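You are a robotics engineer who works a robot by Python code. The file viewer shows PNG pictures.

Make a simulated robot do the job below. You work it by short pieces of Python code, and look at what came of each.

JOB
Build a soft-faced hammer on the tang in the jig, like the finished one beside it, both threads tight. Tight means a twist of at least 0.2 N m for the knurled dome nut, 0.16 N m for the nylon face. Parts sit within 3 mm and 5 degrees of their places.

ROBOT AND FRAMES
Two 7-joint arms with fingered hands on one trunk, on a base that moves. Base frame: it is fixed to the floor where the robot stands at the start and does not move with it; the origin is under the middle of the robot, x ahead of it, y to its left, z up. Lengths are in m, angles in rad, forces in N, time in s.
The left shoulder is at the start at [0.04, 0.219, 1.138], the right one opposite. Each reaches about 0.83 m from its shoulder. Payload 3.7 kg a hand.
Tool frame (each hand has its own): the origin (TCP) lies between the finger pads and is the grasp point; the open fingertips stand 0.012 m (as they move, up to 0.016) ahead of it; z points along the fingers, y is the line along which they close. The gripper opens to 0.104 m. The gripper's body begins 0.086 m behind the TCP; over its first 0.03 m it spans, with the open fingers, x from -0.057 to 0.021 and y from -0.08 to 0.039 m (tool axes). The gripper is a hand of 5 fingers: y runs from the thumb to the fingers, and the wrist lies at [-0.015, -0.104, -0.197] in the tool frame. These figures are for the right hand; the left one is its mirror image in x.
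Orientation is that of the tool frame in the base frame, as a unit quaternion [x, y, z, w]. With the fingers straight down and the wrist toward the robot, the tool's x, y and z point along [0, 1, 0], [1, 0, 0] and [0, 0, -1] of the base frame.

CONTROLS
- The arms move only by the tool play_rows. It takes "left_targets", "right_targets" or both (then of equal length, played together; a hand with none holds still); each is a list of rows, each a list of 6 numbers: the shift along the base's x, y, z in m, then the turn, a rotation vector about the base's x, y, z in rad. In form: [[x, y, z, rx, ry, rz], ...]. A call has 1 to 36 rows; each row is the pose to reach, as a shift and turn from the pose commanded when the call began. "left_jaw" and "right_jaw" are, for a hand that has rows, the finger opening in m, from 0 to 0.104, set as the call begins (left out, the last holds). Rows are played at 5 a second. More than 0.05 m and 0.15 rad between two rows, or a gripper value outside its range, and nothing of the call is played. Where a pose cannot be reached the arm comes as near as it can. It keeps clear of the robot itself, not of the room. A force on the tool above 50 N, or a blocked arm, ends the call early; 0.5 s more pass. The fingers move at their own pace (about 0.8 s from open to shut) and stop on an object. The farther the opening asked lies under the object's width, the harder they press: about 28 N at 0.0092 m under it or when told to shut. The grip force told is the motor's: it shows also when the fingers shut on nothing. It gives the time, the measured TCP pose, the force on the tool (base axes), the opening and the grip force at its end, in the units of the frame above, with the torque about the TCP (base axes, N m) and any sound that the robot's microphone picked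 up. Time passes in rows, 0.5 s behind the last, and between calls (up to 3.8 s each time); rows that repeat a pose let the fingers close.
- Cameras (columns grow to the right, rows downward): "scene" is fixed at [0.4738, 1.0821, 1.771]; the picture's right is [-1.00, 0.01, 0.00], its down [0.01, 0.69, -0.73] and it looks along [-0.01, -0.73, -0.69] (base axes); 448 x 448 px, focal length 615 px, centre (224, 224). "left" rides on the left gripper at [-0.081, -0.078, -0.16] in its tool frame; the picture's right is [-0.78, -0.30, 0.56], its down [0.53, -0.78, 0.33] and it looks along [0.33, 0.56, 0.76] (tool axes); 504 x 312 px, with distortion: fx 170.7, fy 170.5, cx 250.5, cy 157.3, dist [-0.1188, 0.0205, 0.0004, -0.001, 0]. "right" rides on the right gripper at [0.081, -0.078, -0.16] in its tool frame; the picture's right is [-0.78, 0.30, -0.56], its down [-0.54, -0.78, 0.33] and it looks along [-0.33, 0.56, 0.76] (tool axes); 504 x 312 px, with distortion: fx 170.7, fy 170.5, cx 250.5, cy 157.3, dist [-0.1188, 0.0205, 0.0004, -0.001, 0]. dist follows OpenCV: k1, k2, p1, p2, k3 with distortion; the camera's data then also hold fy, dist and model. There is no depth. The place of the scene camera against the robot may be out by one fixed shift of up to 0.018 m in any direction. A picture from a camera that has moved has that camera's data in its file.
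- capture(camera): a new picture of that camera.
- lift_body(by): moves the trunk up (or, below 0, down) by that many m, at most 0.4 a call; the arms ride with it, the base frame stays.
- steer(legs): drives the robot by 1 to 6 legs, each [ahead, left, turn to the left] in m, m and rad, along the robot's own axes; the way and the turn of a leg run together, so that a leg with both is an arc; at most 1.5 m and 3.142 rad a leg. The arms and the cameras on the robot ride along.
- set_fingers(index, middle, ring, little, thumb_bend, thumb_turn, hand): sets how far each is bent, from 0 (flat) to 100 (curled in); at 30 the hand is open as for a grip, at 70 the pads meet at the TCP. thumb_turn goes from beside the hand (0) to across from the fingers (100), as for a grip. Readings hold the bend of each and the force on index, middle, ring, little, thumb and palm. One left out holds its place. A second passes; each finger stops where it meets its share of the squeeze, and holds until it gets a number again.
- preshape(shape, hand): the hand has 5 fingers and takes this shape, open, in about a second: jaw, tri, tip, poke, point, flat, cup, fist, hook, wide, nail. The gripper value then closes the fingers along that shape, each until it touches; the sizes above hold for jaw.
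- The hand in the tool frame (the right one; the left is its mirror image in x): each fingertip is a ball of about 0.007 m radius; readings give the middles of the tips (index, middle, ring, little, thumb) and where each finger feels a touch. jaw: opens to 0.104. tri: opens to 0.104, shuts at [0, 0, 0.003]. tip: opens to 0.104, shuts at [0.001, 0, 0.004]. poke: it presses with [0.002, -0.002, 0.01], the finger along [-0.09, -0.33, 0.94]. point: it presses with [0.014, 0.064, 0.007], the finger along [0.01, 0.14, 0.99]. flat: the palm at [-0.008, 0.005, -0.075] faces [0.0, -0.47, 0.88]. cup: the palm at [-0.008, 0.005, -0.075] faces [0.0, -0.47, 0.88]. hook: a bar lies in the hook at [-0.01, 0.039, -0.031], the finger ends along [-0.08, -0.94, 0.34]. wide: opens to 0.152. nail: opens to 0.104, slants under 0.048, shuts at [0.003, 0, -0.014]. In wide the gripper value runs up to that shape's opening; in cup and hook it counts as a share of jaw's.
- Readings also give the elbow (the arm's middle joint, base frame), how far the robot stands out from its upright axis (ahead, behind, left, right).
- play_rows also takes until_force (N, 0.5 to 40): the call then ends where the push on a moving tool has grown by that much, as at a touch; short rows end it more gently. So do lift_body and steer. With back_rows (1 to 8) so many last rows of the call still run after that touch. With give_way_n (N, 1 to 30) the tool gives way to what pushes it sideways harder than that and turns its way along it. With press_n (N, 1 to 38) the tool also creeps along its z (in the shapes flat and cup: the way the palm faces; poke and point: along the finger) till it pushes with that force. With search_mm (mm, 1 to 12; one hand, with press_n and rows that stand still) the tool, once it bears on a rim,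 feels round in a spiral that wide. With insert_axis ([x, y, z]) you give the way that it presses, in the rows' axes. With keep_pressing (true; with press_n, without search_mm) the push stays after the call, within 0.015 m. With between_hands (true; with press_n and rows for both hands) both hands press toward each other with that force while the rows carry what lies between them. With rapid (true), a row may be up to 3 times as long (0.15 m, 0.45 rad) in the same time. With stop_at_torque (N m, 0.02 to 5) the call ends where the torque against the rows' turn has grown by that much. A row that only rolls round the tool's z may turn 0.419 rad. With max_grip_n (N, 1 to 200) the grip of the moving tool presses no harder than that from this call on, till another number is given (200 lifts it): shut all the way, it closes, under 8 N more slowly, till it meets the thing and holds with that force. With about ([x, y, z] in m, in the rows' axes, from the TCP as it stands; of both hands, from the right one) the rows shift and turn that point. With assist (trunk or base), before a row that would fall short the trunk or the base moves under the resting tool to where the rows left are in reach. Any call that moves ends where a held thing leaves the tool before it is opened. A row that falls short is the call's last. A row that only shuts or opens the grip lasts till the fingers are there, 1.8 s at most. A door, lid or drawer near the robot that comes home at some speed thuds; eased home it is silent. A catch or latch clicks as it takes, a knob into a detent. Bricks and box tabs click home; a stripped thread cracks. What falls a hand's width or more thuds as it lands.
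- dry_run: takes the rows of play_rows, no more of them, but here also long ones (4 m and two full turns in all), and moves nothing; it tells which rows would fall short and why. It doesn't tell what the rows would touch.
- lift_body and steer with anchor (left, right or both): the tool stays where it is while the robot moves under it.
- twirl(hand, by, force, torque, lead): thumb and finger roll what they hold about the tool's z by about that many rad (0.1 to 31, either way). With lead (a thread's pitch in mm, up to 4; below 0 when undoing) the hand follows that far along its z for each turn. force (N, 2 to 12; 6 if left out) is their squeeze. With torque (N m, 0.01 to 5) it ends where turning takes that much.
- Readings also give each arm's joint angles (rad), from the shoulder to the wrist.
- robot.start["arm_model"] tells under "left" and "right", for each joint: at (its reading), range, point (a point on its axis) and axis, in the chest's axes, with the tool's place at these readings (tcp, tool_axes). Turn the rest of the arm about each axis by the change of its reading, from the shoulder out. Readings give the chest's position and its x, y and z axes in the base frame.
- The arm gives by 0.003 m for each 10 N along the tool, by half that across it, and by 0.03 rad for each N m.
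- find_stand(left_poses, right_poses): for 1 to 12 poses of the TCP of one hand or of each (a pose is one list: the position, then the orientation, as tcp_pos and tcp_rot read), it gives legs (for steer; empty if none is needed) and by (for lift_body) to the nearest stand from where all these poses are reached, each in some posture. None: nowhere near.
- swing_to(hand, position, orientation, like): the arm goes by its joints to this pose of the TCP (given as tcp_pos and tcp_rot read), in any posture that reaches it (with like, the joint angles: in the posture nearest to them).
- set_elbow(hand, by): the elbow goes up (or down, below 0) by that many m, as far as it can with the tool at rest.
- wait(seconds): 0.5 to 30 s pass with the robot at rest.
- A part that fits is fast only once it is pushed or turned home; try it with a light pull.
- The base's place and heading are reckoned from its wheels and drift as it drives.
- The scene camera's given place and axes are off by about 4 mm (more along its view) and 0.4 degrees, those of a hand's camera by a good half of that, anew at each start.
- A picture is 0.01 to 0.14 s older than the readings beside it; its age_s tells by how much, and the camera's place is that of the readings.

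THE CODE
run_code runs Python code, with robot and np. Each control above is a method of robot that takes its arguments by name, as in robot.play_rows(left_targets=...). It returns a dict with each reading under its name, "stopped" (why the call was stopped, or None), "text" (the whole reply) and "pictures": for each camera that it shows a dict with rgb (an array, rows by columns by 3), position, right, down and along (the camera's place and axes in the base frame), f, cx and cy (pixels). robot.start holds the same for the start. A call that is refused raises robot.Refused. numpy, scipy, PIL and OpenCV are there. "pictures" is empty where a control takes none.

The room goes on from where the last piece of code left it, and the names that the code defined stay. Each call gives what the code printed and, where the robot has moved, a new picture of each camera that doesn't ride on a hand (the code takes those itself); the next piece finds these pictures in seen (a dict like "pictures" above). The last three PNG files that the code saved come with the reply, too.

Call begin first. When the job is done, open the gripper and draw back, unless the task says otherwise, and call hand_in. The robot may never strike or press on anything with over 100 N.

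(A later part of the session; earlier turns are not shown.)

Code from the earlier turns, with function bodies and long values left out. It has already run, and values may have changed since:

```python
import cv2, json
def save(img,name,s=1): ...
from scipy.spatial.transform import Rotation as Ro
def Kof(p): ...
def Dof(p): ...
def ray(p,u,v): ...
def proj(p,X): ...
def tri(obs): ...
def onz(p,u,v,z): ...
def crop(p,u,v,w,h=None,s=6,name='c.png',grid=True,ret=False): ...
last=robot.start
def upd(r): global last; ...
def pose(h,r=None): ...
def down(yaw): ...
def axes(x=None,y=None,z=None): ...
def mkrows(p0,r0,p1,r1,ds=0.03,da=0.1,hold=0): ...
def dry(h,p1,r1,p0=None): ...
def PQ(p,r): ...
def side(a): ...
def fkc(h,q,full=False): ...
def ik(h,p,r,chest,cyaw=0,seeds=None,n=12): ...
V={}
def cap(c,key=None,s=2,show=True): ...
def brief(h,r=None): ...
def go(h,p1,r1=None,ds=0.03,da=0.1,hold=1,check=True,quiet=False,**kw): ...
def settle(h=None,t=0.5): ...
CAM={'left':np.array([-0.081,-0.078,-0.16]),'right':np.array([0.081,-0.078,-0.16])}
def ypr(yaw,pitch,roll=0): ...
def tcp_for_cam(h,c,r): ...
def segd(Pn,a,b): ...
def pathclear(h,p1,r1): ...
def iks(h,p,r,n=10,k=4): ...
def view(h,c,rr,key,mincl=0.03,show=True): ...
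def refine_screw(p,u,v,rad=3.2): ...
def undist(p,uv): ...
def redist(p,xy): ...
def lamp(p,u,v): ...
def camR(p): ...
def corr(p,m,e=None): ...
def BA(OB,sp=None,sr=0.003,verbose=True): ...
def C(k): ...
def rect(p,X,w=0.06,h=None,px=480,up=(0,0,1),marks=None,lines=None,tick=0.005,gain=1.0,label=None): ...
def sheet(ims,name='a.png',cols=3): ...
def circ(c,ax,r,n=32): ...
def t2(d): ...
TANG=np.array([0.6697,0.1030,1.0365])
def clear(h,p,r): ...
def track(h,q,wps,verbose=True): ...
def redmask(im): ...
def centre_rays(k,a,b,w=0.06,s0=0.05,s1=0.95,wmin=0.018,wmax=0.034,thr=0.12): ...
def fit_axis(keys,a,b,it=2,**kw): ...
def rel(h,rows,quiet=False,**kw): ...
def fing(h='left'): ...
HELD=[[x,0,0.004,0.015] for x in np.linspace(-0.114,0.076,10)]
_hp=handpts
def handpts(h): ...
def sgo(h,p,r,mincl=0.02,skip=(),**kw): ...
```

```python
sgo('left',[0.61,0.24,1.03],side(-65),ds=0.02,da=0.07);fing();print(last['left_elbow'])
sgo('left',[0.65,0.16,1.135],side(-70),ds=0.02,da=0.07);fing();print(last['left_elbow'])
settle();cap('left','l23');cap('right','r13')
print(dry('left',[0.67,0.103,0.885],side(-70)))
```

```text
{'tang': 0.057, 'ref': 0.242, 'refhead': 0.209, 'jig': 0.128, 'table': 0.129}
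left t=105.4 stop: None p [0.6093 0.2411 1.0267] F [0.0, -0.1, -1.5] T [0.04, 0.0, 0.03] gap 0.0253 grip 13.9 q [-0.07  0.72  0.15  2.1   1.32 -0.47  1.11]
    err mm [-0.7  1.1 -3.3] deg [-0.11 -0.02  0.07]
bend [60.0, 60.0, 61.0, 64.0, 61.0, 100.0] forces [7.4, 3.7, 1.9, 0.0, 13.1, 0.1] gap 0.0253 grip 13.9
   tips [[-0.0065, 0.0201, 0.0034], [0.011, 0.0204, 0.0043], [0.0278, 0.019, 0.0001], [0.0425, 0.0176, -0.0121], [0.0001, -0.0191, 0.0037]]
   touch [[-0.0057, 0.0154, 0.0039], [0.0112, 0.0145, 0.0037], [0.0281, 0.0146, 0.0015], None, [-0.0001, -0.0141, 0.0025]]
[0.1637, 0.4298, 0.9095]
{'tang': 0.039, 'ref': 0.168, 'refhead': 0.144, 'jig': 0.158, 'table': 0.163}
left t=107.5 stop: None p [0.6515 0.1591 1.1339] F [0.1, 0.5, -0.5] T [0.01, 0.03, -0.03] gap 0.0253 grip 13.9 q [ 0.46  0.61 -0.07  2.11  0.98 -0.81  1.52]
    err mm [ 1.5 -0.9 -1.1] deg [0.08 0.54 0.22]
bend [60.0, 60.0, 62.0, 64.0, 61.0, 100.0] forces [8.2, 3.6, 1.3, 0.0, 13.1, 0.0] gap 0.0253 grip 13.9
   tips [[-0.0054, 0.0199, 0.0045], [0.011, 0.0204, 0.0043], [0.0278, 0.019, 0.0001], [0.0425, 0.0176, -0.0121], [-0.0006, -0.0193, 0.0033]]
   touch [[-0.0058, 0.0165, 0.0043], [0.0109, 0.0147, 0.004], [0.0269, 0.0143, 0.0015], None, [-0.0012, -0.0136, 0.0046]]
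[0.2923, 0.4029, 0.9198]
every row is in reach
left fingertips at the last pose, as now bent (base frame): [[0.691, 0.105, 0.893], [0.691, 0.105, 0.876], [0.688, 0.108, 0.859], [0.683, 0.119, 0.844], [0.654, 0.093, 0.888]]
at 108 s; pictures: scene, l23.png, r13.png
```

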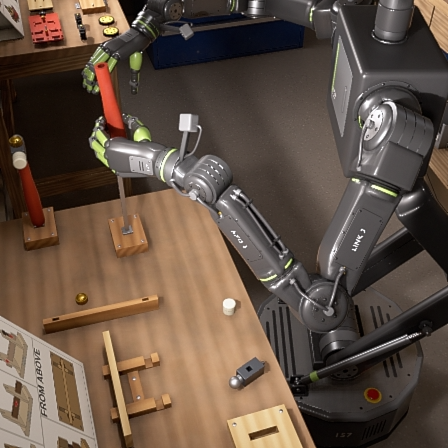

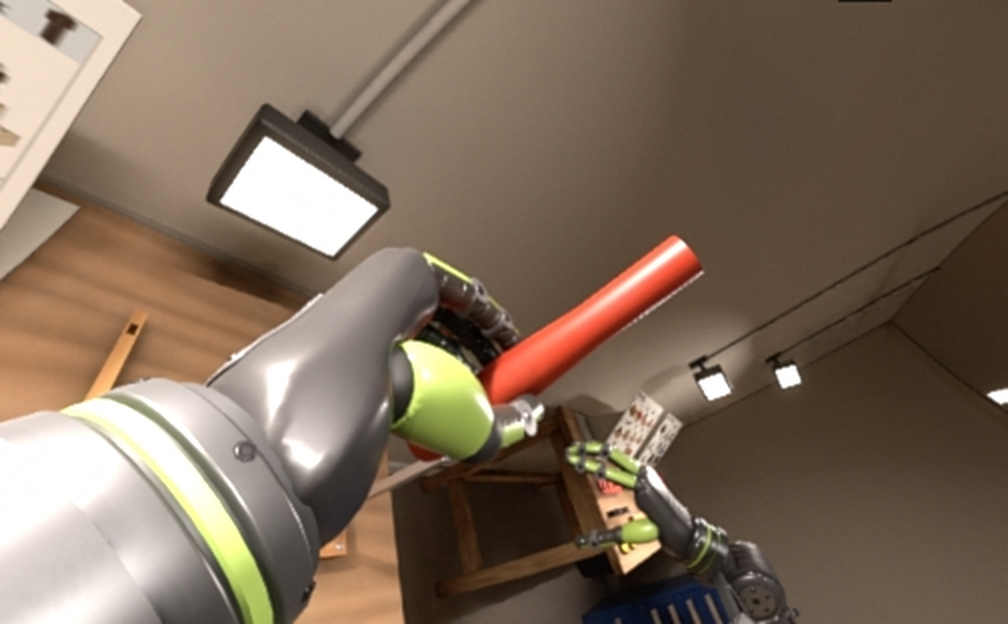

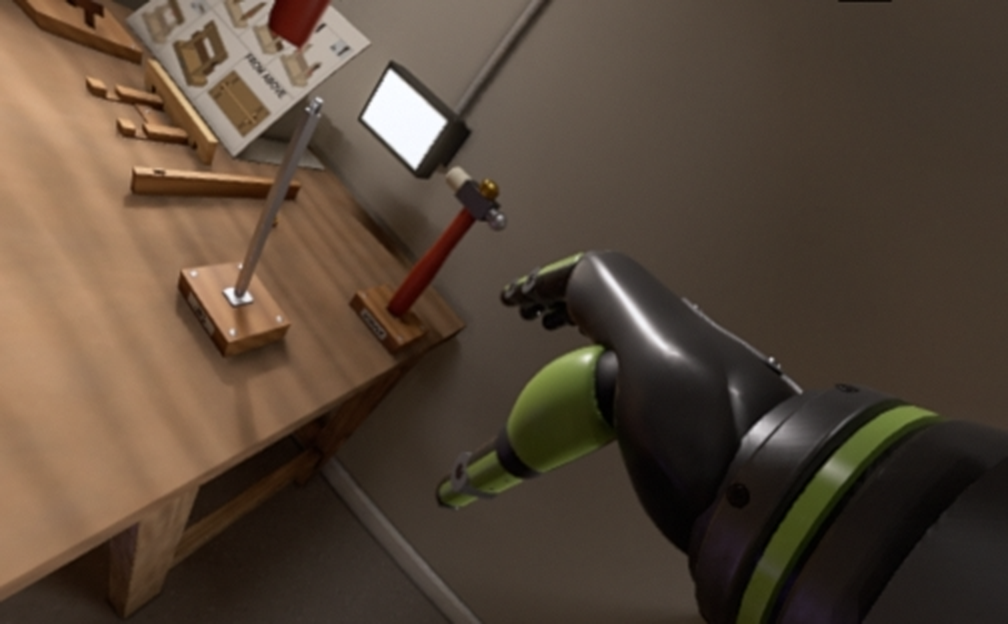

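```python
CAMAX={'right':np.array([[-0.78,0.30,-0.56],[-0.54,-0.78,0.33],[-0.33,0.56,0.76]]),'left':np.array([[-0.78,-0.30,0.56],[0.53,-0.78,0.33],[0.33,0.56,0.76]])}
def vcam(h,p,r):
    A=r.apply(CAMAX[h]);q=dict(V['r1']);q.update(position=p+r.apply(CAM[h]),right=A[0],down=A[1],along=A[2]);return q
HM=np.array([(430,500),(500,400),(490,290),(590,240),(800,380),(1008,410),(1008,624),(680,624),(600,460),(450,520)],np.float32)/2
def vismargin(h,p,r,X):
    q=vcam(h,p,r);uv=proj(q,X);
    if (((X-q['position'])@q['along'])/np.linalg.norm(X-q['position'],axis=1)).min()<0.45: return -99
    if h=='left': uv=np.c_[501-uv[:,0],uv[:,1]]
    m=min(uv[:,0].min(),uv[:,1].min(),(504-uv[:,0]).min(),(312-uv[:,1]).min())
    return min(m,min(-cv2.pointPolygonTest(HM,(float(u),float(v)),True) for u,v in uv))
def planview(c,X,mincl=0.04,k=4):
    out=[]
    for yaw in range(-30,100,10):
        for pit in range(0,100,10):
            for rol in (-30,-15,0,15,30):
                r=ypr(yaw,pit,rol);p=tcp_for_cam('right',c,r);m=vismargin('right',p,r,X)
                if m<10: continue
                cl=min(clear('right',p,r).values())
                if cl>mincl: out.append((min(m,40)+cl*100-abs(rol)*0.1,m,cl,yaw,pit,rol))
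    out.sort(reverse=True);res=[]
    for o in out[:25]:
        r=ypr(*o[3:]);p=tcp_for_cam('right',c,r)
        s=ik('right',p,r,np.array(last['chest position']),seeds=[np.array(last['right_joint angles'])])
        if s and s[0][0]>0.15: print(np.round(o[1:],3),p,round(s[0][0],2),s[0][1].round(2));res.append(o[3:])
        if len(res)>=k:break
    return res
X=np.array([TANG-[0,0,0.03],TANG+[0,0,0.2]])
cA=[0.50,0.07,1.07];cB=[0.65,-0.13,1.07]
vA=planview(cA,X);print();vB=planview(cB,X)
```

```text
[58.468  0.097  0.    80.     0.   ] [ 0.6711 -0.011   1.119 ] 0.54 [ 0.7   0.21 -0.97  1.98 -1.06 -1.1   1.17]
[ 38.896   0.11  -20.     80.     15.   ] [ 0.6626 -0.0284  1.1163] 0.53 [ 0.65  0.17 -0.95  1.99 -1.15 -1.16  1.17]
[ 37.299   0.111  10.     80.    -15.   ] [ 0.6637 -0.0226  1.1236] 0.51 [ 0.68  0.19 -0.96  2.   -1.09 -1.15  1.07]
[ 57.396   0.098  30.     80.    -30.   ] [ 0.6704 -0.005   1.1298] 0.53 [ 0.74  0.22 -0.99  1.98 -1.02 -1.08  1.1 ]

[66.294  0.1   80.    80.     0.   ] [0.7595 0.0244 1.119 ] 0.37 [ 1.07 -0.03 -0.08  0.7   2.06 -1.26 -1.5 ]
[63.559  0.096 80.    70.     0.   ] [0.7605 0.0303 1.0886] 0.42 [ 1.08  0.01 -0.2   0.72  1.99 -1.23 -1.44]
[62.661  0.088 70.    80.     0.   ] [0.7846 0.0031 1.119 ] 0.72 [ 1.23  0.32 -1.09  0.82  0.11  0.89  1.19]
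[42.696  0.084 70.    70.     0.   ] [0.7867 0.0086 1.0886] 0.45 [ 1.02  0.05 -0.18  0.84  1.94 -1.06 -1.41]
at 108 s; pictures: none, as the robot has not moved
```

```python
def rview(c,y,key,mincl=0.035,show=False):
    r=ypr(*y);p=tcp_for_cam('right',c,r)
    sgo('right',p,r,mincl=mincl,quiet=True);settle();cap('right',key,show=show)
sgo('left',[0.6683,0.1068,1.135],side(-70),mincl=0.0,ds=0.015)
rview(cA,(0,75,0),'r14',show=True)
cap('left','l24',show=False)
rview([0.63,-0.14,1.07],(65,75,0),'r15',show=True)
brief('left');brief('right')
```

```text
{'tang': 0.001, 'ref': 0.129, 'refhead': 0.118, 'jig': 0.228, 'table': 0.263}
left t=110.0 stop: None p [0.6691 0.1073 1.1369] F [-0.7, -0.7, -1.5] T [-0.02, 0.01, 0.0] gap 0.0253 grip 14.3 q [ 0.55  0.47 -0.19  2.07  0.8  -0.84  1.57]
    err mm [0.8 0.5 1.9] deg [ 0.08 -0.45 -0.3 ]
{'tang': 0.095, 'ref': 0.177, 'refhead': 0.17, 'jig': 0.228, 'table': 0.2}
{'tang': 0.096, 'ref': 0.117, 'refhead': 0.104, 'jig': 0.231, 'table': 0.219}
left t=117.0 stop: None p [0.6694 0.1099 1.1356] F [0.1, 0.3, -0.4] T [-0.01, -0.03, 0.01] gap 0.0244 grip 13.7 q [ 0.55  0.47 -0.19  2.07  0.8  -0.84  1.57]
right t=117.0 stop: None p [ 0.7752 -0.0155  1.1023] F [0.0, 0.3, -0.1] T [-0.04, 0.0, -0.03] gap 0.1036 grip 0.0 q [ 0.98  0.32 -0.6   1.09 -0.62  0.74  1.58]
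at 117 s; pictures: scene, r14.png, r15.png
```

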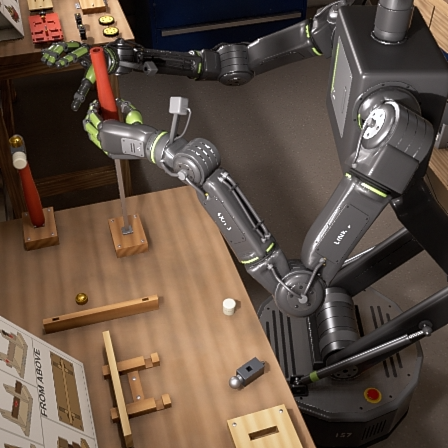

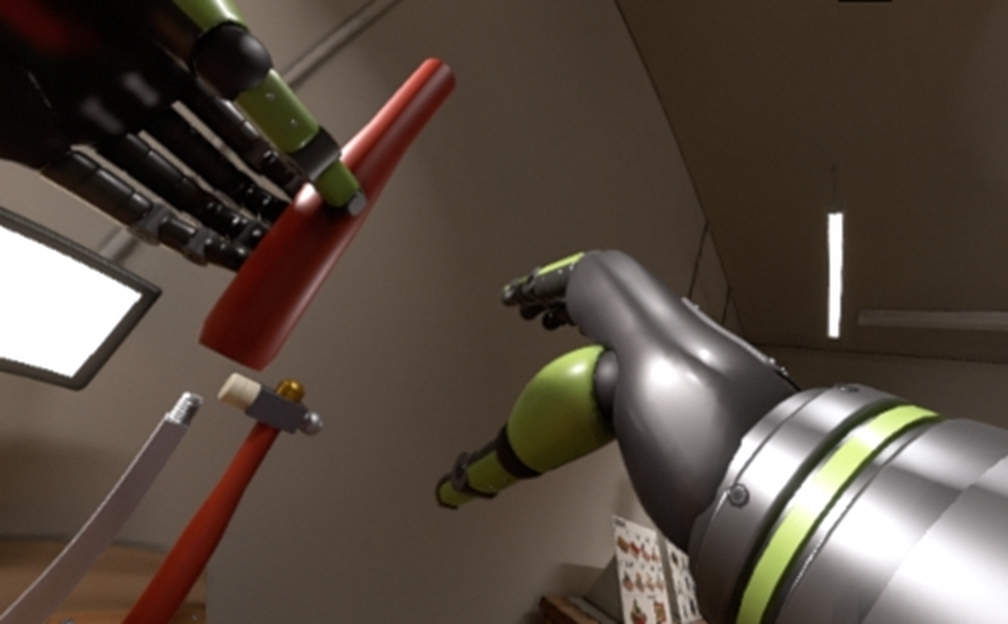

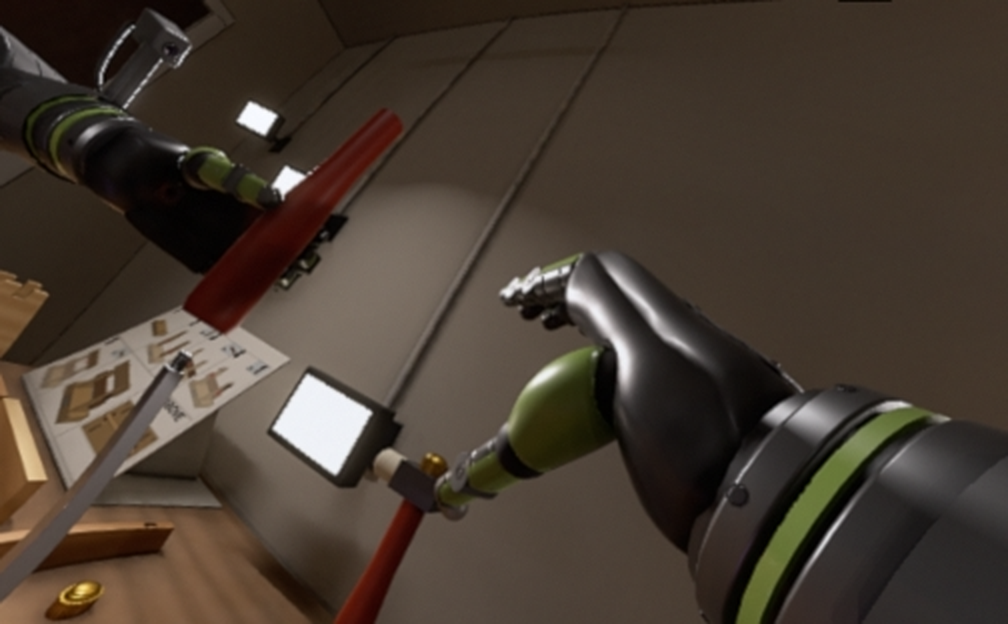

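```python
def cap(c,key=None,s=2,show=True):
    r=robot.capture(camera=c); p=r['pictures'][c]
    p['L']=pose('left');p['R']=pose('right')
    if key: V[key]=p
    if show: save(p['rgb'],(key or c)+'.png',s)
    return p
V['r14']['L']=V['l24']['tcp'];V['l24']['L']=V['l24']['tcp'];V['r15']['L']=pose('left')
print(V['r14']['L'][0],V['r15']['L'][0])
def intool(k):
    p=dict(C(k));t,r=V[k]['L'];ri=r.inv()
    p.update(position=ri.apply(p['position']-t),right=ri.apply(p['right']),down=ri.apply(p['down']),along=ri.apply(p['along']));return p
a_t,b_t=fit_axis([intool('r14'),intool('r15'),intool('l24')],[0.076,0,0.004],[-0.114,0,0.004],thr=0.2);print(a_t,b_t)
ims=[]
for k in ('r14','r15'):
    t,r=V[k]['L'];ln=[[r.apply(a_t)+t,r.apply(b_t)+t],[TANG,TANG-[0,0,0.2]]]
    ims.append(rect(k,TANG+[0,0,0.085],0.11,0.28,400,lines=ln,marks=[],gain=1.6,tick=0.01))
    ims.append(rect(k,TANG+[0,0,0.012],0.04,0.08,400,lines=ln,marks=[],gain=1.6,tick=0.0025))
sheet(ims,cols=4)
```

```text
[0.6693 0.1105 1.1356] [0.6694 0.1099 1.1356]
0 12 res -1.4 +- 2.2 w [25. 25. 19.]
1 21 res 0.7 +- 1.7 w [27. 32. 20. 20. 20. 20.]
2 17 res 0.2 +- 1.0 w [18. 26. 22. 20. 20.]
[ 0.076  -0.0033  0.0048] [-0.114   0.0067  0.0106]
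at 117 s; pictures: a.png
```

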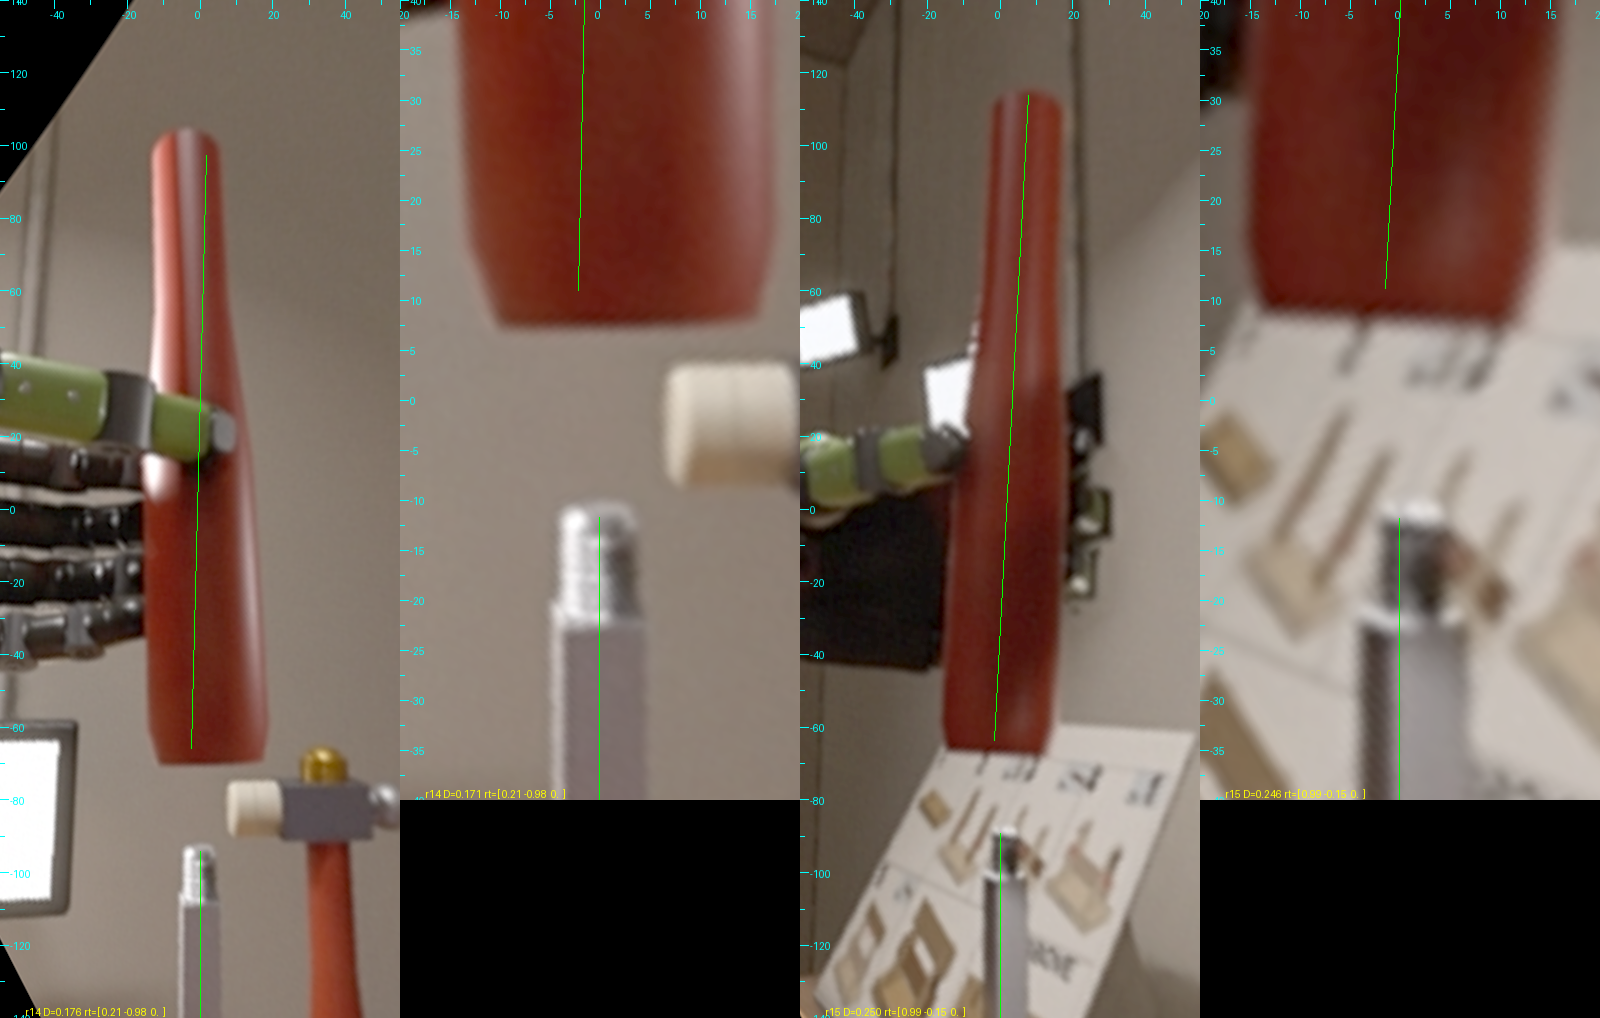

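```python
t,r=pose('left')
bot=np.array([TANG[0]-0.003,TANG[1]-0.0038,TANG[2]+0.020]);lean=np.array([10.87,9.78,190.]);lean/=np.linalg.norm(lean)
bot_t=r.inv().apply(bot-t);ax_t=r.inv().apply(lean);print(bot_t,ax_t)
upd(robot.set_elbow(hand='left',by=0.07));brief('left');print(last['left_elbow'])
def rot_between(a,b):
    a=a/np.linalg.norm(a);b=np.array(b,float)/np.linalg.norm(b);c=np.cross(a,b);s=np.linalg.norm(c)
    return Ro.from_rotvec(c/s*np.arctan2(s,a@b)) if s>1e-9 else Ro.identity()
Rh=rot_between(lean,[0,0,1])*r
Ph=TANG+[0,0,0.010]-Rh.apply(bot_t)
go('left',Ph,Rh,ds=0.004,da=0.02,hold=2);settle();cap('right','r16',show=False)
def hview(k):
    return [rect(k,TANG+[0,0,0.085],0.11,0.28,400,lines=[[TANG+[0,0,0.22],TANG-[0,0,0.2]]],marks=[],gain=1.6,tick=0.01),rect(k,TANG+[0,0,0.005],0.04,0.08,400,lines=[[TANG+[0,0,0.22],TANG-[0,0,0.2]]],marks=[],gain=1.6,tick=0.0025)]
rview(cA,(0,75,0),'r17')
print(V['r16']['L'][0]-Ph,V['r17']['L'][0]-Ph)
sheet(hview('r17')+hview('r16'),cols=4)
```

```text
[ 0.0791 -0.0067  0.009 ] [-0.9966  0.0777 -0.0268]
left t=118.1 stop: None p [0.6693 0.1102 1.1358] F [0.2, -0.2, -1.2] T [0.01, -0.05, 0.01] gap 0.0244 grip 13.4 q [ 0.7   0.8  -0.52  2.07  0.66 -0.58  2.  ]
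[0.3189, 0.4425, 0.9825]
left t=120.1 stop: None p [0.6662 0.1051 1.126 ] F [0.1, -0.2, -0.2] T [-0.04, 0.03, 0.0] gap 0.0244 grip 13.4 q [ 0.68  0.8  -0.53  2.08  0.62 -0.55  1.96]
    err mm [-1.7 -4.5 -0.1] deg [0.01 0.29 0.13]
{'tang': 0.095, 'ref': 0.121, 'refhead': 0.109, 'jig': 0.23, 'table': 0.219}
[-0.0017 -0.0045 -0.0001] [-0.0018 -0.004  -0.0001]
at 124 s; pictures: scene, a.png
```

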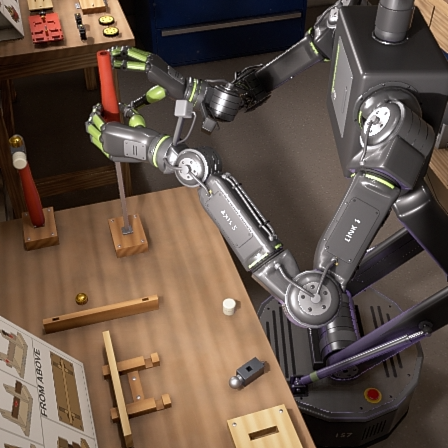

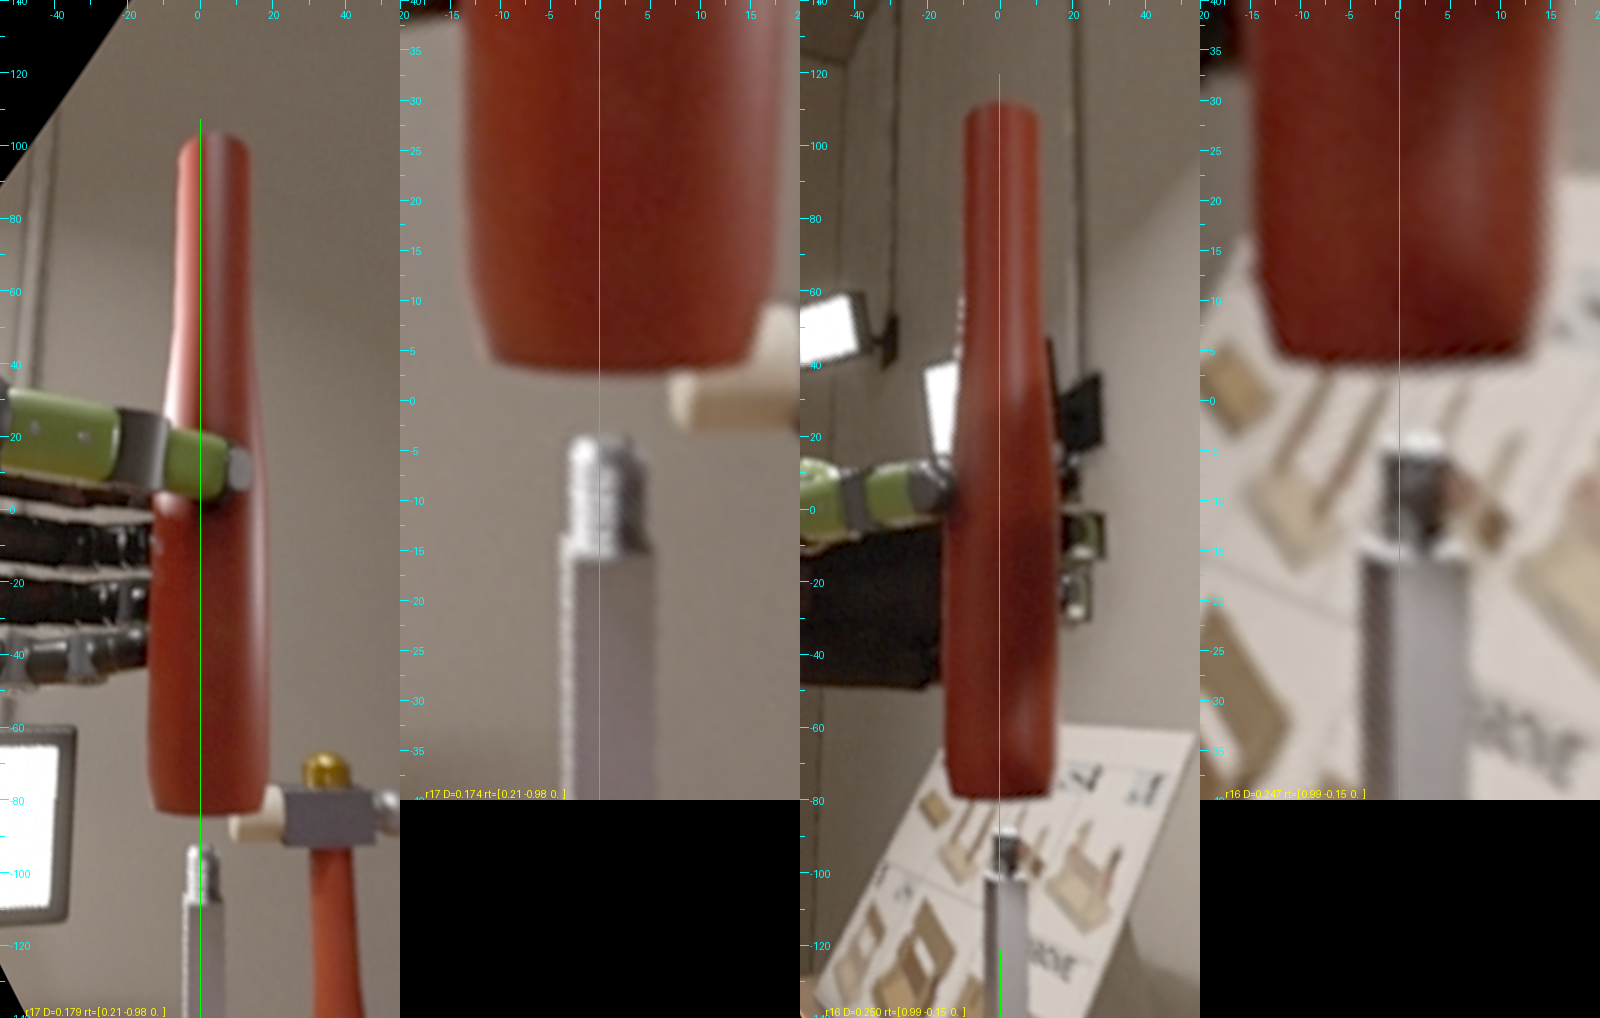

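```python
p0=pose('left')[0]
rel('left',[[0,0,0]]*2);print((pose('left')[0]-p0)*1000)
rel('left',[[0.0017,0.0018+0.0008,-0.003,np.radians(-0.6),0,0]]*3);print((pose('left')[0]-p0)*1000)
settle();cap('right','r18',show=False)
sheet(hview('r18'),cols=4)
```

```text
left t=125.0 stop: None p [0.6662 0.1056 1.1259] F [0.5, 0.9, -0.8] T [-0.01, -0.01, 0.01] gap 0.0236 grip 12.9 q [ 0.67  0.8  -0.53  2.08  0.62 -0.55  1.96]
[ 0.1  0.  -0.1]
left t=126.1 stop: None p [0.6691 0.1088 1.1224] F [0.4, 0.1, -0.7] T [0.01, -0.02, 0.0] gap 0.0229 grip 8.4 q [ 0.66  0.8  -0.53  2.06  0.61 -0.52  1.95]
[ 3.   3.2 -3.6]
at 127 s; pictures: scene, a.png
```

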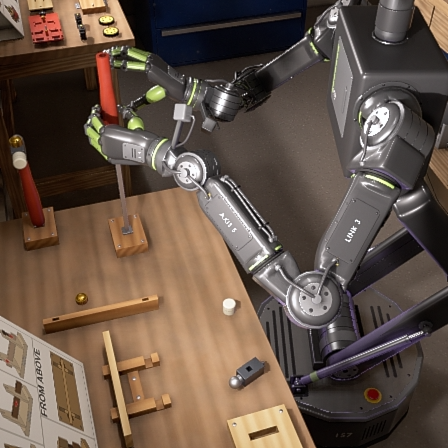

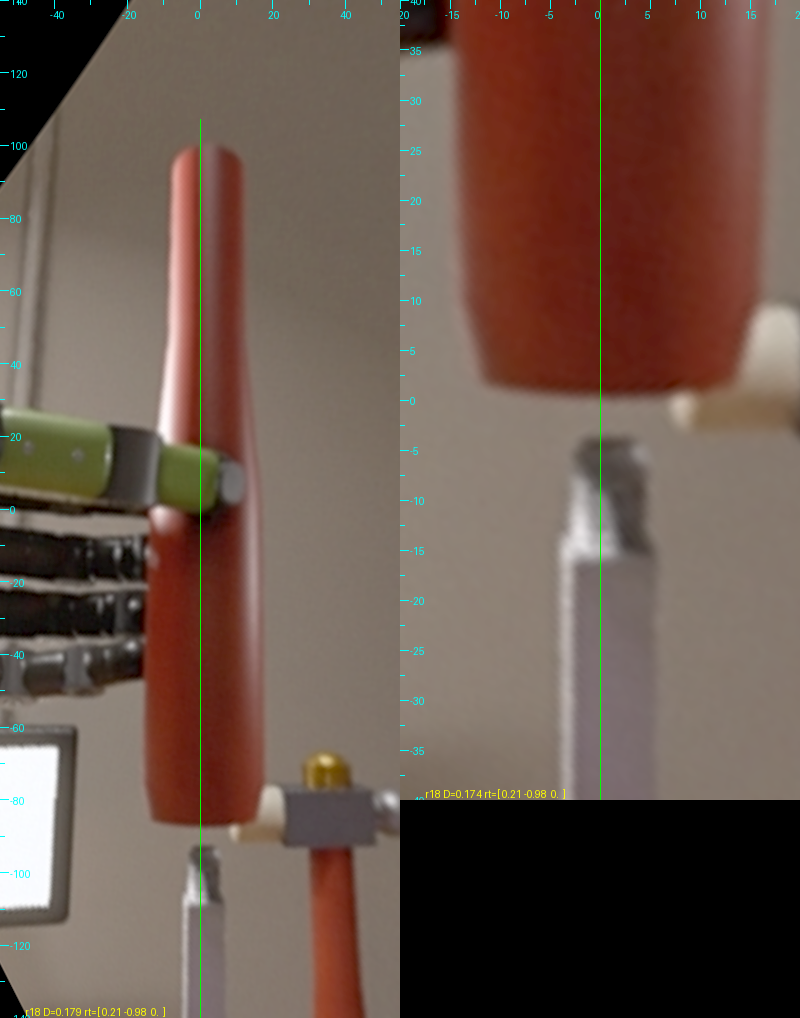

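```python
fing()
rel('left',[[0,0,-0.004*i] for i in range(1,11)],until_force=3);fing()
cap('right','r19',show=False)
sheet(hview('r19'),cols=4)
```

```text
bend [59.0, 60.0, 61.0, 64.0, 61.0, 100.0] forces [5.8, 3.2, 0.8, 0.0, 10.2, 0.0] gap 0.023 grip 11.3
   tips [[-0.0075, 0.0195, 0.005], [0.0107, 0.0196, 0.0037], [0.0276, 0.0195, -0.0004], [0.0425, 0.0176, -0.0121], [-0.0008, -0.0191, 0.0031]]
   touch [[-0.0063, 0.0155, 0.0046], [0.0109, 0.015, 0.0043], [0.0266, 0.0143, 0.0012], None, [-0.0008, -0.0137, 0.0027]]
left t=128.5 stop: stopped in row 7 (left hand): the force on the tool changed by as much as was asked; the commanded pose now lies on the row's line, as far along as the tool got p [0.6681 0.1084 1.1065] F [0.4, 0.8, 0.6] T [-0.02, 0.02, -0.03] gap 0.0246 grip 13.8 q [ 0.61  0.79 -0.53  2.05  0.59 -0.48  1.94]
bend [59.0, 60.0, 62.0, 64.0, 61.0, 100.0] forces [7.7, 3.9, 1.2, 0.0, 12.7, 0.0] gap 0.0246 grip 13.8
   tips [[-0.0069, 0.0205, 0.0034], [0.0107, 0.0196, 0.0037], [0.0285, 0.0194, -0.0002], [0.0425, 0.0176, -0.0121], [-0.0016, -0.0184, 0.0027]]
   touch [[-0.006, 0.0152, 0.0037], [0.0104, 0.0147, 0.0041], [0.028, 0.0138, 0.0022], None, [-0.0007, -0.0141, 0.0024]]
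at 128 s; pictures: scene, a.png
```

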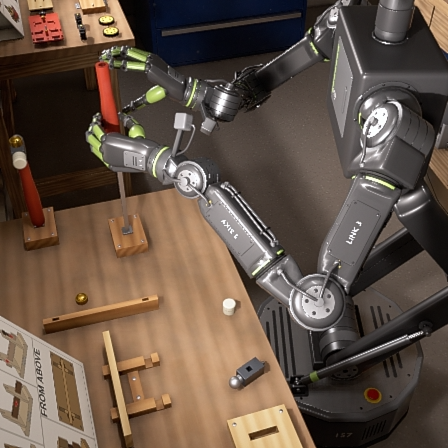

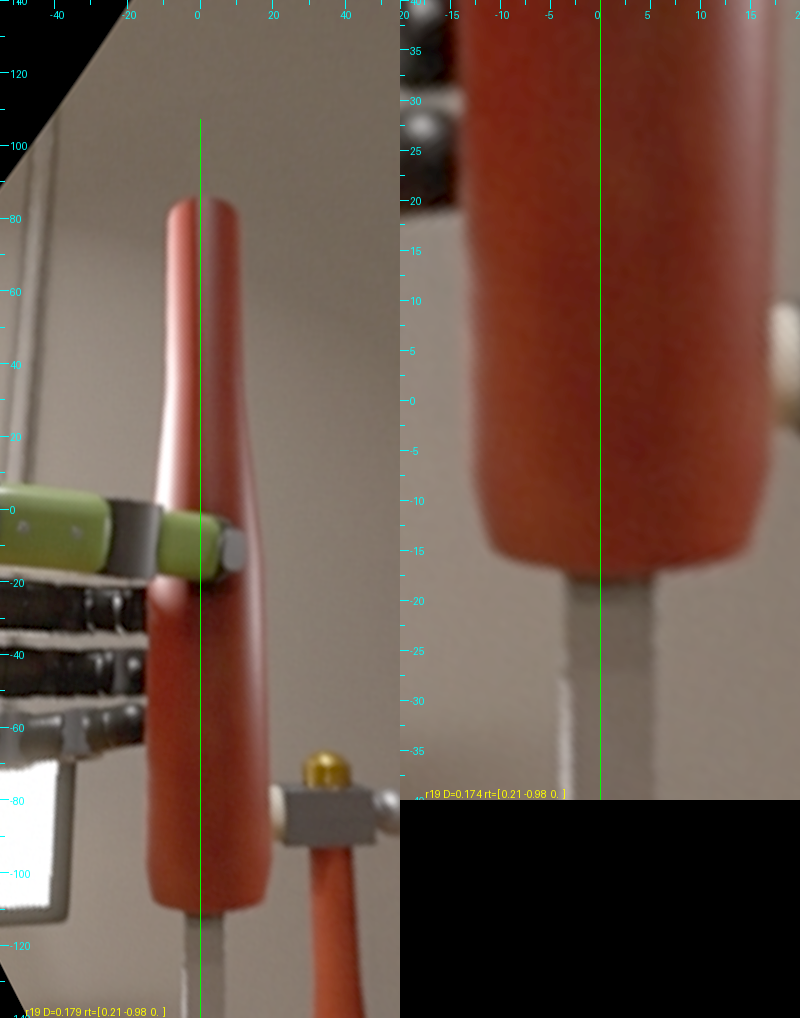

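```python
rel('left',[[0,0,0.002],[-0.0003,0.0013,0.002],[-0.0003,0.0013,0.002]])
cap('right','r20',show=False)
rel('left',[[0,0,-0.002*i] for i in range(1,11)],until_force=3);fing()
cap('right','r21',show=False)
sheet(hview('r20')+hview('r21'),cols=4)
```

```text
left t=129.1 stop: None p [0.6695 0.11   1.107 ] F [0.3, 0.3, -1.3] T [-0.04, 0.03, -0.04] gap 0.0245 grip 13.5 q [ 0.62  0.79 -0.53  2.05  0.6  -0.49  1.94]
left t=130.2 stop: stopped in row 3 (left hand): the force on the tool changed by as much as was asked; the commanded pose now lies on the row's line, as far along as the tool got p [0.6694 0.1093 1.1063] F [0.7, -0.7, 1.4] T [-0.03, 0.0, -0.01] gap 0.0239 grip 13.7 q [ 0.61  0.79 -0.52  2.05  0.6  -0.48  1.94]
bend [59.0, 60.0, 62.0, 64.0, 61.0, 100.0] forces [7.5, 3.9, 1.3, 0.1, 12.5, 0.0] gap 0.0239 grip 13.7
   tips [[-0.0058, 0.0204, 0.0041], [0.0107, 0.0196, 0.0037], [0.027, 0.0195, -0.0001], [0.0425, 0.0176, -0.0121], [-0.0011, -0.019, 0.003]]
   touch [[-0.0064, 0.0165, 0.0044], [0.0107, 0.0151, 0.004], [0.0266, 0.0142, 0.0028], None, [-0.0012, -0.0143, 0.0034]]
at 130 s; pictures: scene, a.png
```

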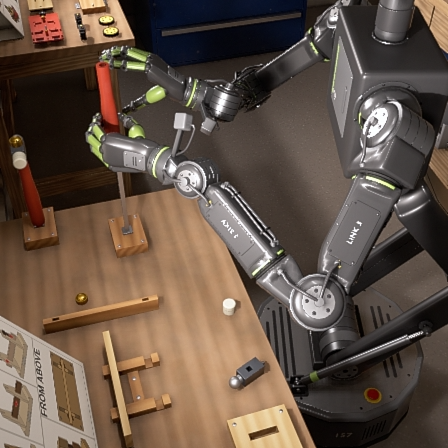

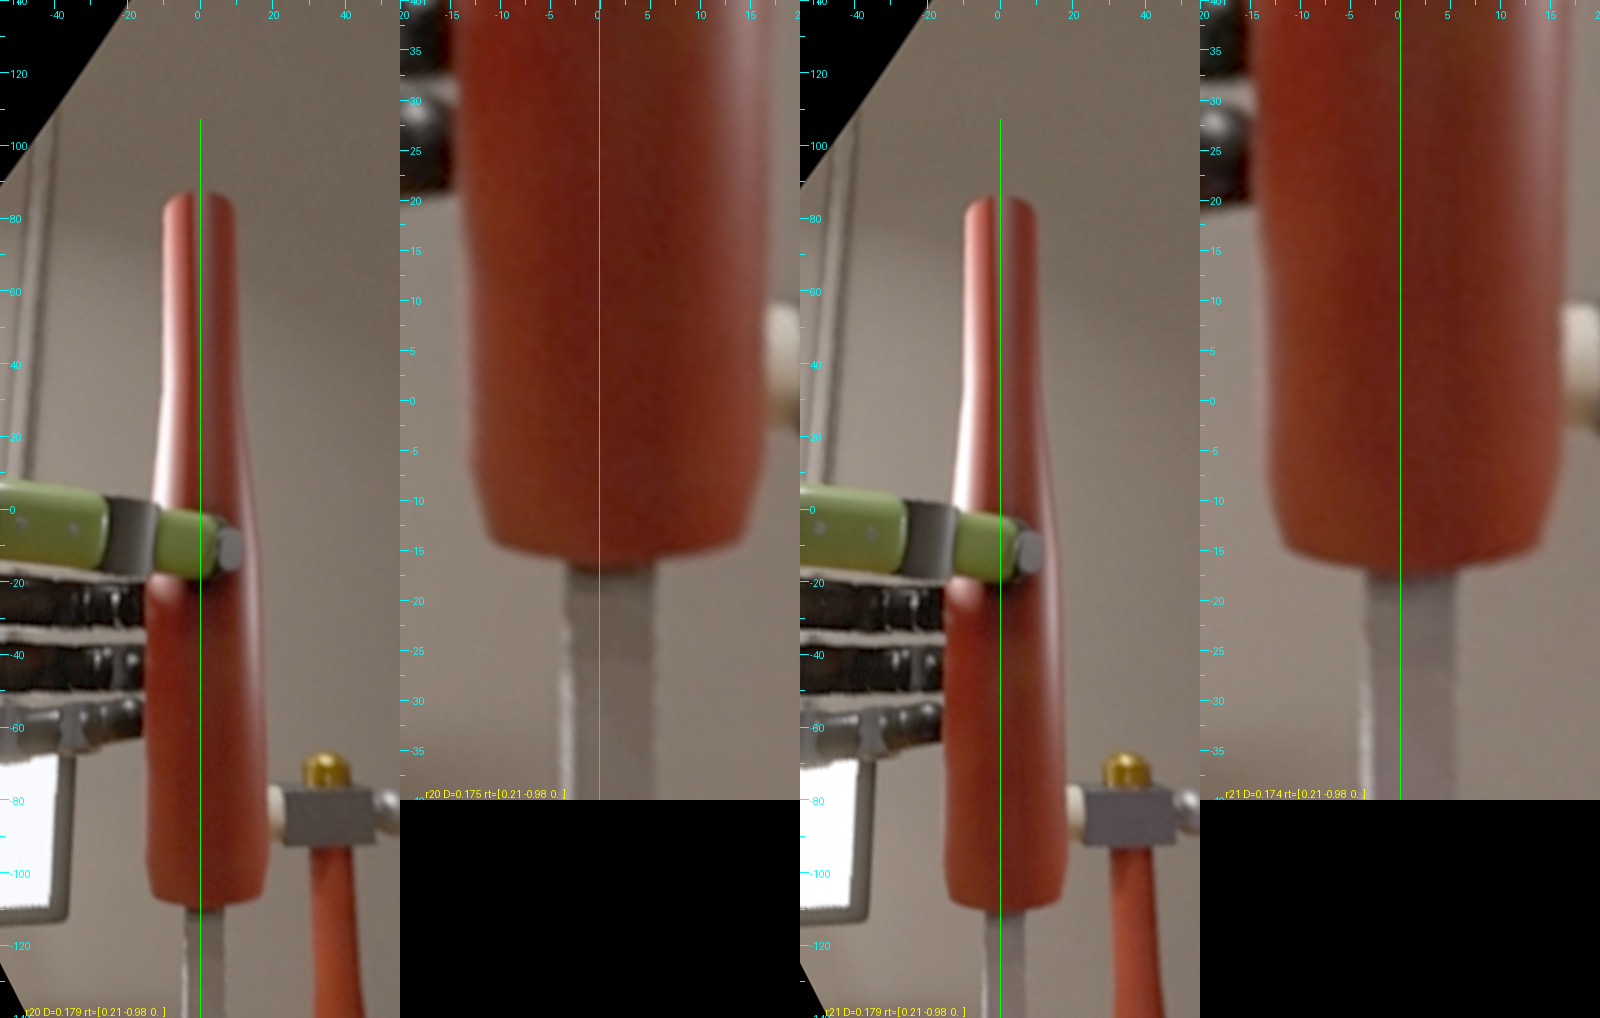

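```python
z0=pose('left')[0][2]
cur=np.zeros(2)
for tgt in [(-0.0012,0.0003),(0.0012,0.0009),(-0.0024,0.0),(0.0024,0.0012)]:
    d=np.array(tgt)-cur;cur=np.array(tgt)
    rel('left',[[0,0,0.0025],[*d,0.003],[*d,0.003]],quiet=True)
    r=rel('left',[[0,0,-0.002*i] for i in range(1,9)],until_force=3)
    if pose('left')[0][2]<z0-0.005: print('in',tgt);break
fing();cap('right','r22',show=False);sheet(hview('r22'),cols=4)
```

```text
left t=132.6 stop: stopped in row 4 (left hand): the force on the tool changed by as much as was asked; the commanded pose now lies on the row's line, as far along as the tool got p [0.6681 0.1097 1.1056] F [0.4, 0.1, 1.8] T [0.01, -0.01, 0.0] gap 0.0249 grip 14.2 q [ 0.6   0.79 -0.52  2.06  0.59 -0.49  1.94]
left t=134.7 stop: stopped in row 4 (left hand): the force on the tool changed by as much as was asked; the commanded pose now lies on the row's line, as far along as the tool got p [0.6695 0.1086 1.1061] F [0.0, 0.1, 2.9] T [0.02, -0.03, 0.02] gap 0.0244 grip 13.5 q [ 0.61  0.79 -0.52  2.05  0.6  -0.48  1.93]
left t=136.8 stop: stopped in row 4 (left hand): the force on the tool changed by as much as was asked; the commanded pose now lies on the row's line, as far along as the tool got p [0.6668 0.1079 1.1072] F [-0.9, -1.0, 1.5] T [0.0, -0.01, -0.01] gap 0.0245 grip 13.1 q [ 0.6   0.78 -0.51  2.06  0.6  -0.49  1.93]
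left t=139.1 stop: stopped in row 4 (left hand): the force on the tool changed by as much as was asked; the commanded pose now lies on the row's line, as far along as the tool got p [0.6702 0.111  1.1061] F [-1.0, 0.0, 1.0] T [-0.06, 0.01, 0.0] gap 0.0245 grip 12.9 q [ 0.61  0.79 -0.52  2.04  0.61 -0.48  1.92]
bend [60.0, 60.0, 62.0, 64.0, 61.0, 100.0] forces [7.3, 3.4, 0.7, 0.0, 11.7, 0.1] gap 0.0245 grip 12.9
   tips [[-0.0062, 0.02, 0.0044], [0.0112, 0.02, 0.0041], [0.0282, 0.0175, -0.0003], [0.0425, 0.0176, -0.0121], [-0.0012, -0.0202, 0.0035]]
   touch [[-0.0058, 0.0158, 0.0039], [0.0096, 0.0157, 0.0034], [0.0276, 0.0135, 0.0029], None, [-0.0016, -0.0142, 0.003]]
at 139 s; pictures: scene, a.png
```

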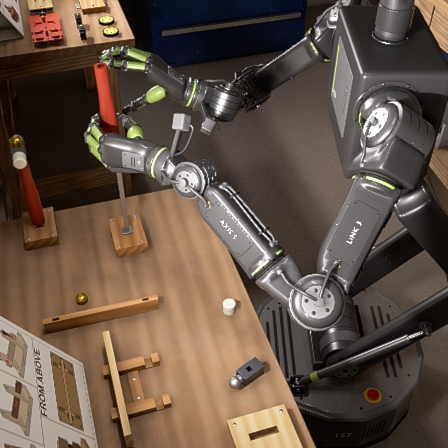

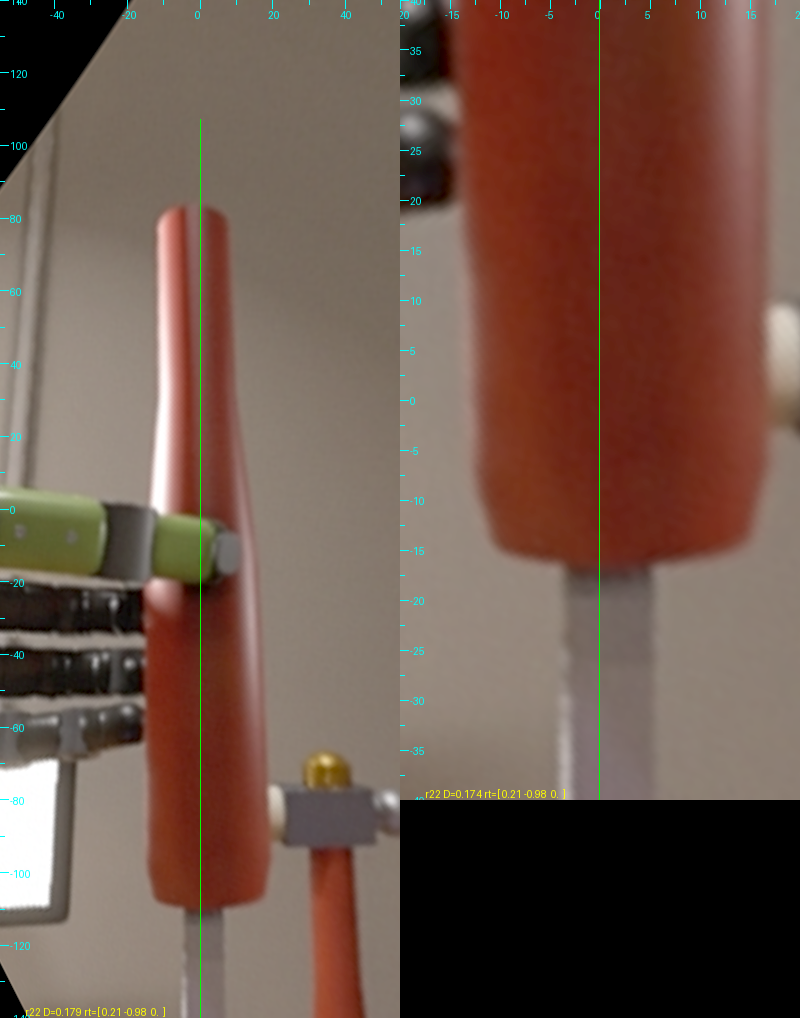

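```python
rel('left',[[0,0,0.002],[-0.0024,-0.0005,0.004],[-0.0024,-0.0005,0.004]])
settle();cap('right','r23',show=False)
rview([0.64,-0.11,1.05],(62,75,0),'r24')
print(V['r23']['L'][0],V['r24']['L'][0])
sheet(hview('r23')+hview('r24'),cols=4)
sheet([crop(V['l12'],244,165,30,30,14,ret=True),crop(V['r8'],87,130,30,30,14,ret=True),crop(V['l10'],224,164,30,30,14,ret=True),crop(V['r5'],33,295,50,50,8,ret=True)],'b.png',cols=4)
```

```text
left t=139.8 stop: None p [0.6694 0.1107 1.1102] F [0.1, 0.4, -0.6] T [-0.03, -0.01, 0.02] gap 0.0244 grip 13.0 q [ 0.62  0.79 -0.52  2.05  0.62 -0.49  1.92]
{'tang': 0.093, 'ref': 0.09, 'refhead': 0.076, 'jig': 0.222, 'table': 0.199}
[0.6695 0.1107 1.1102] [0.6694 0.1105 1.1103]
at 144 s; pictures: scene, a.png, b.png
```

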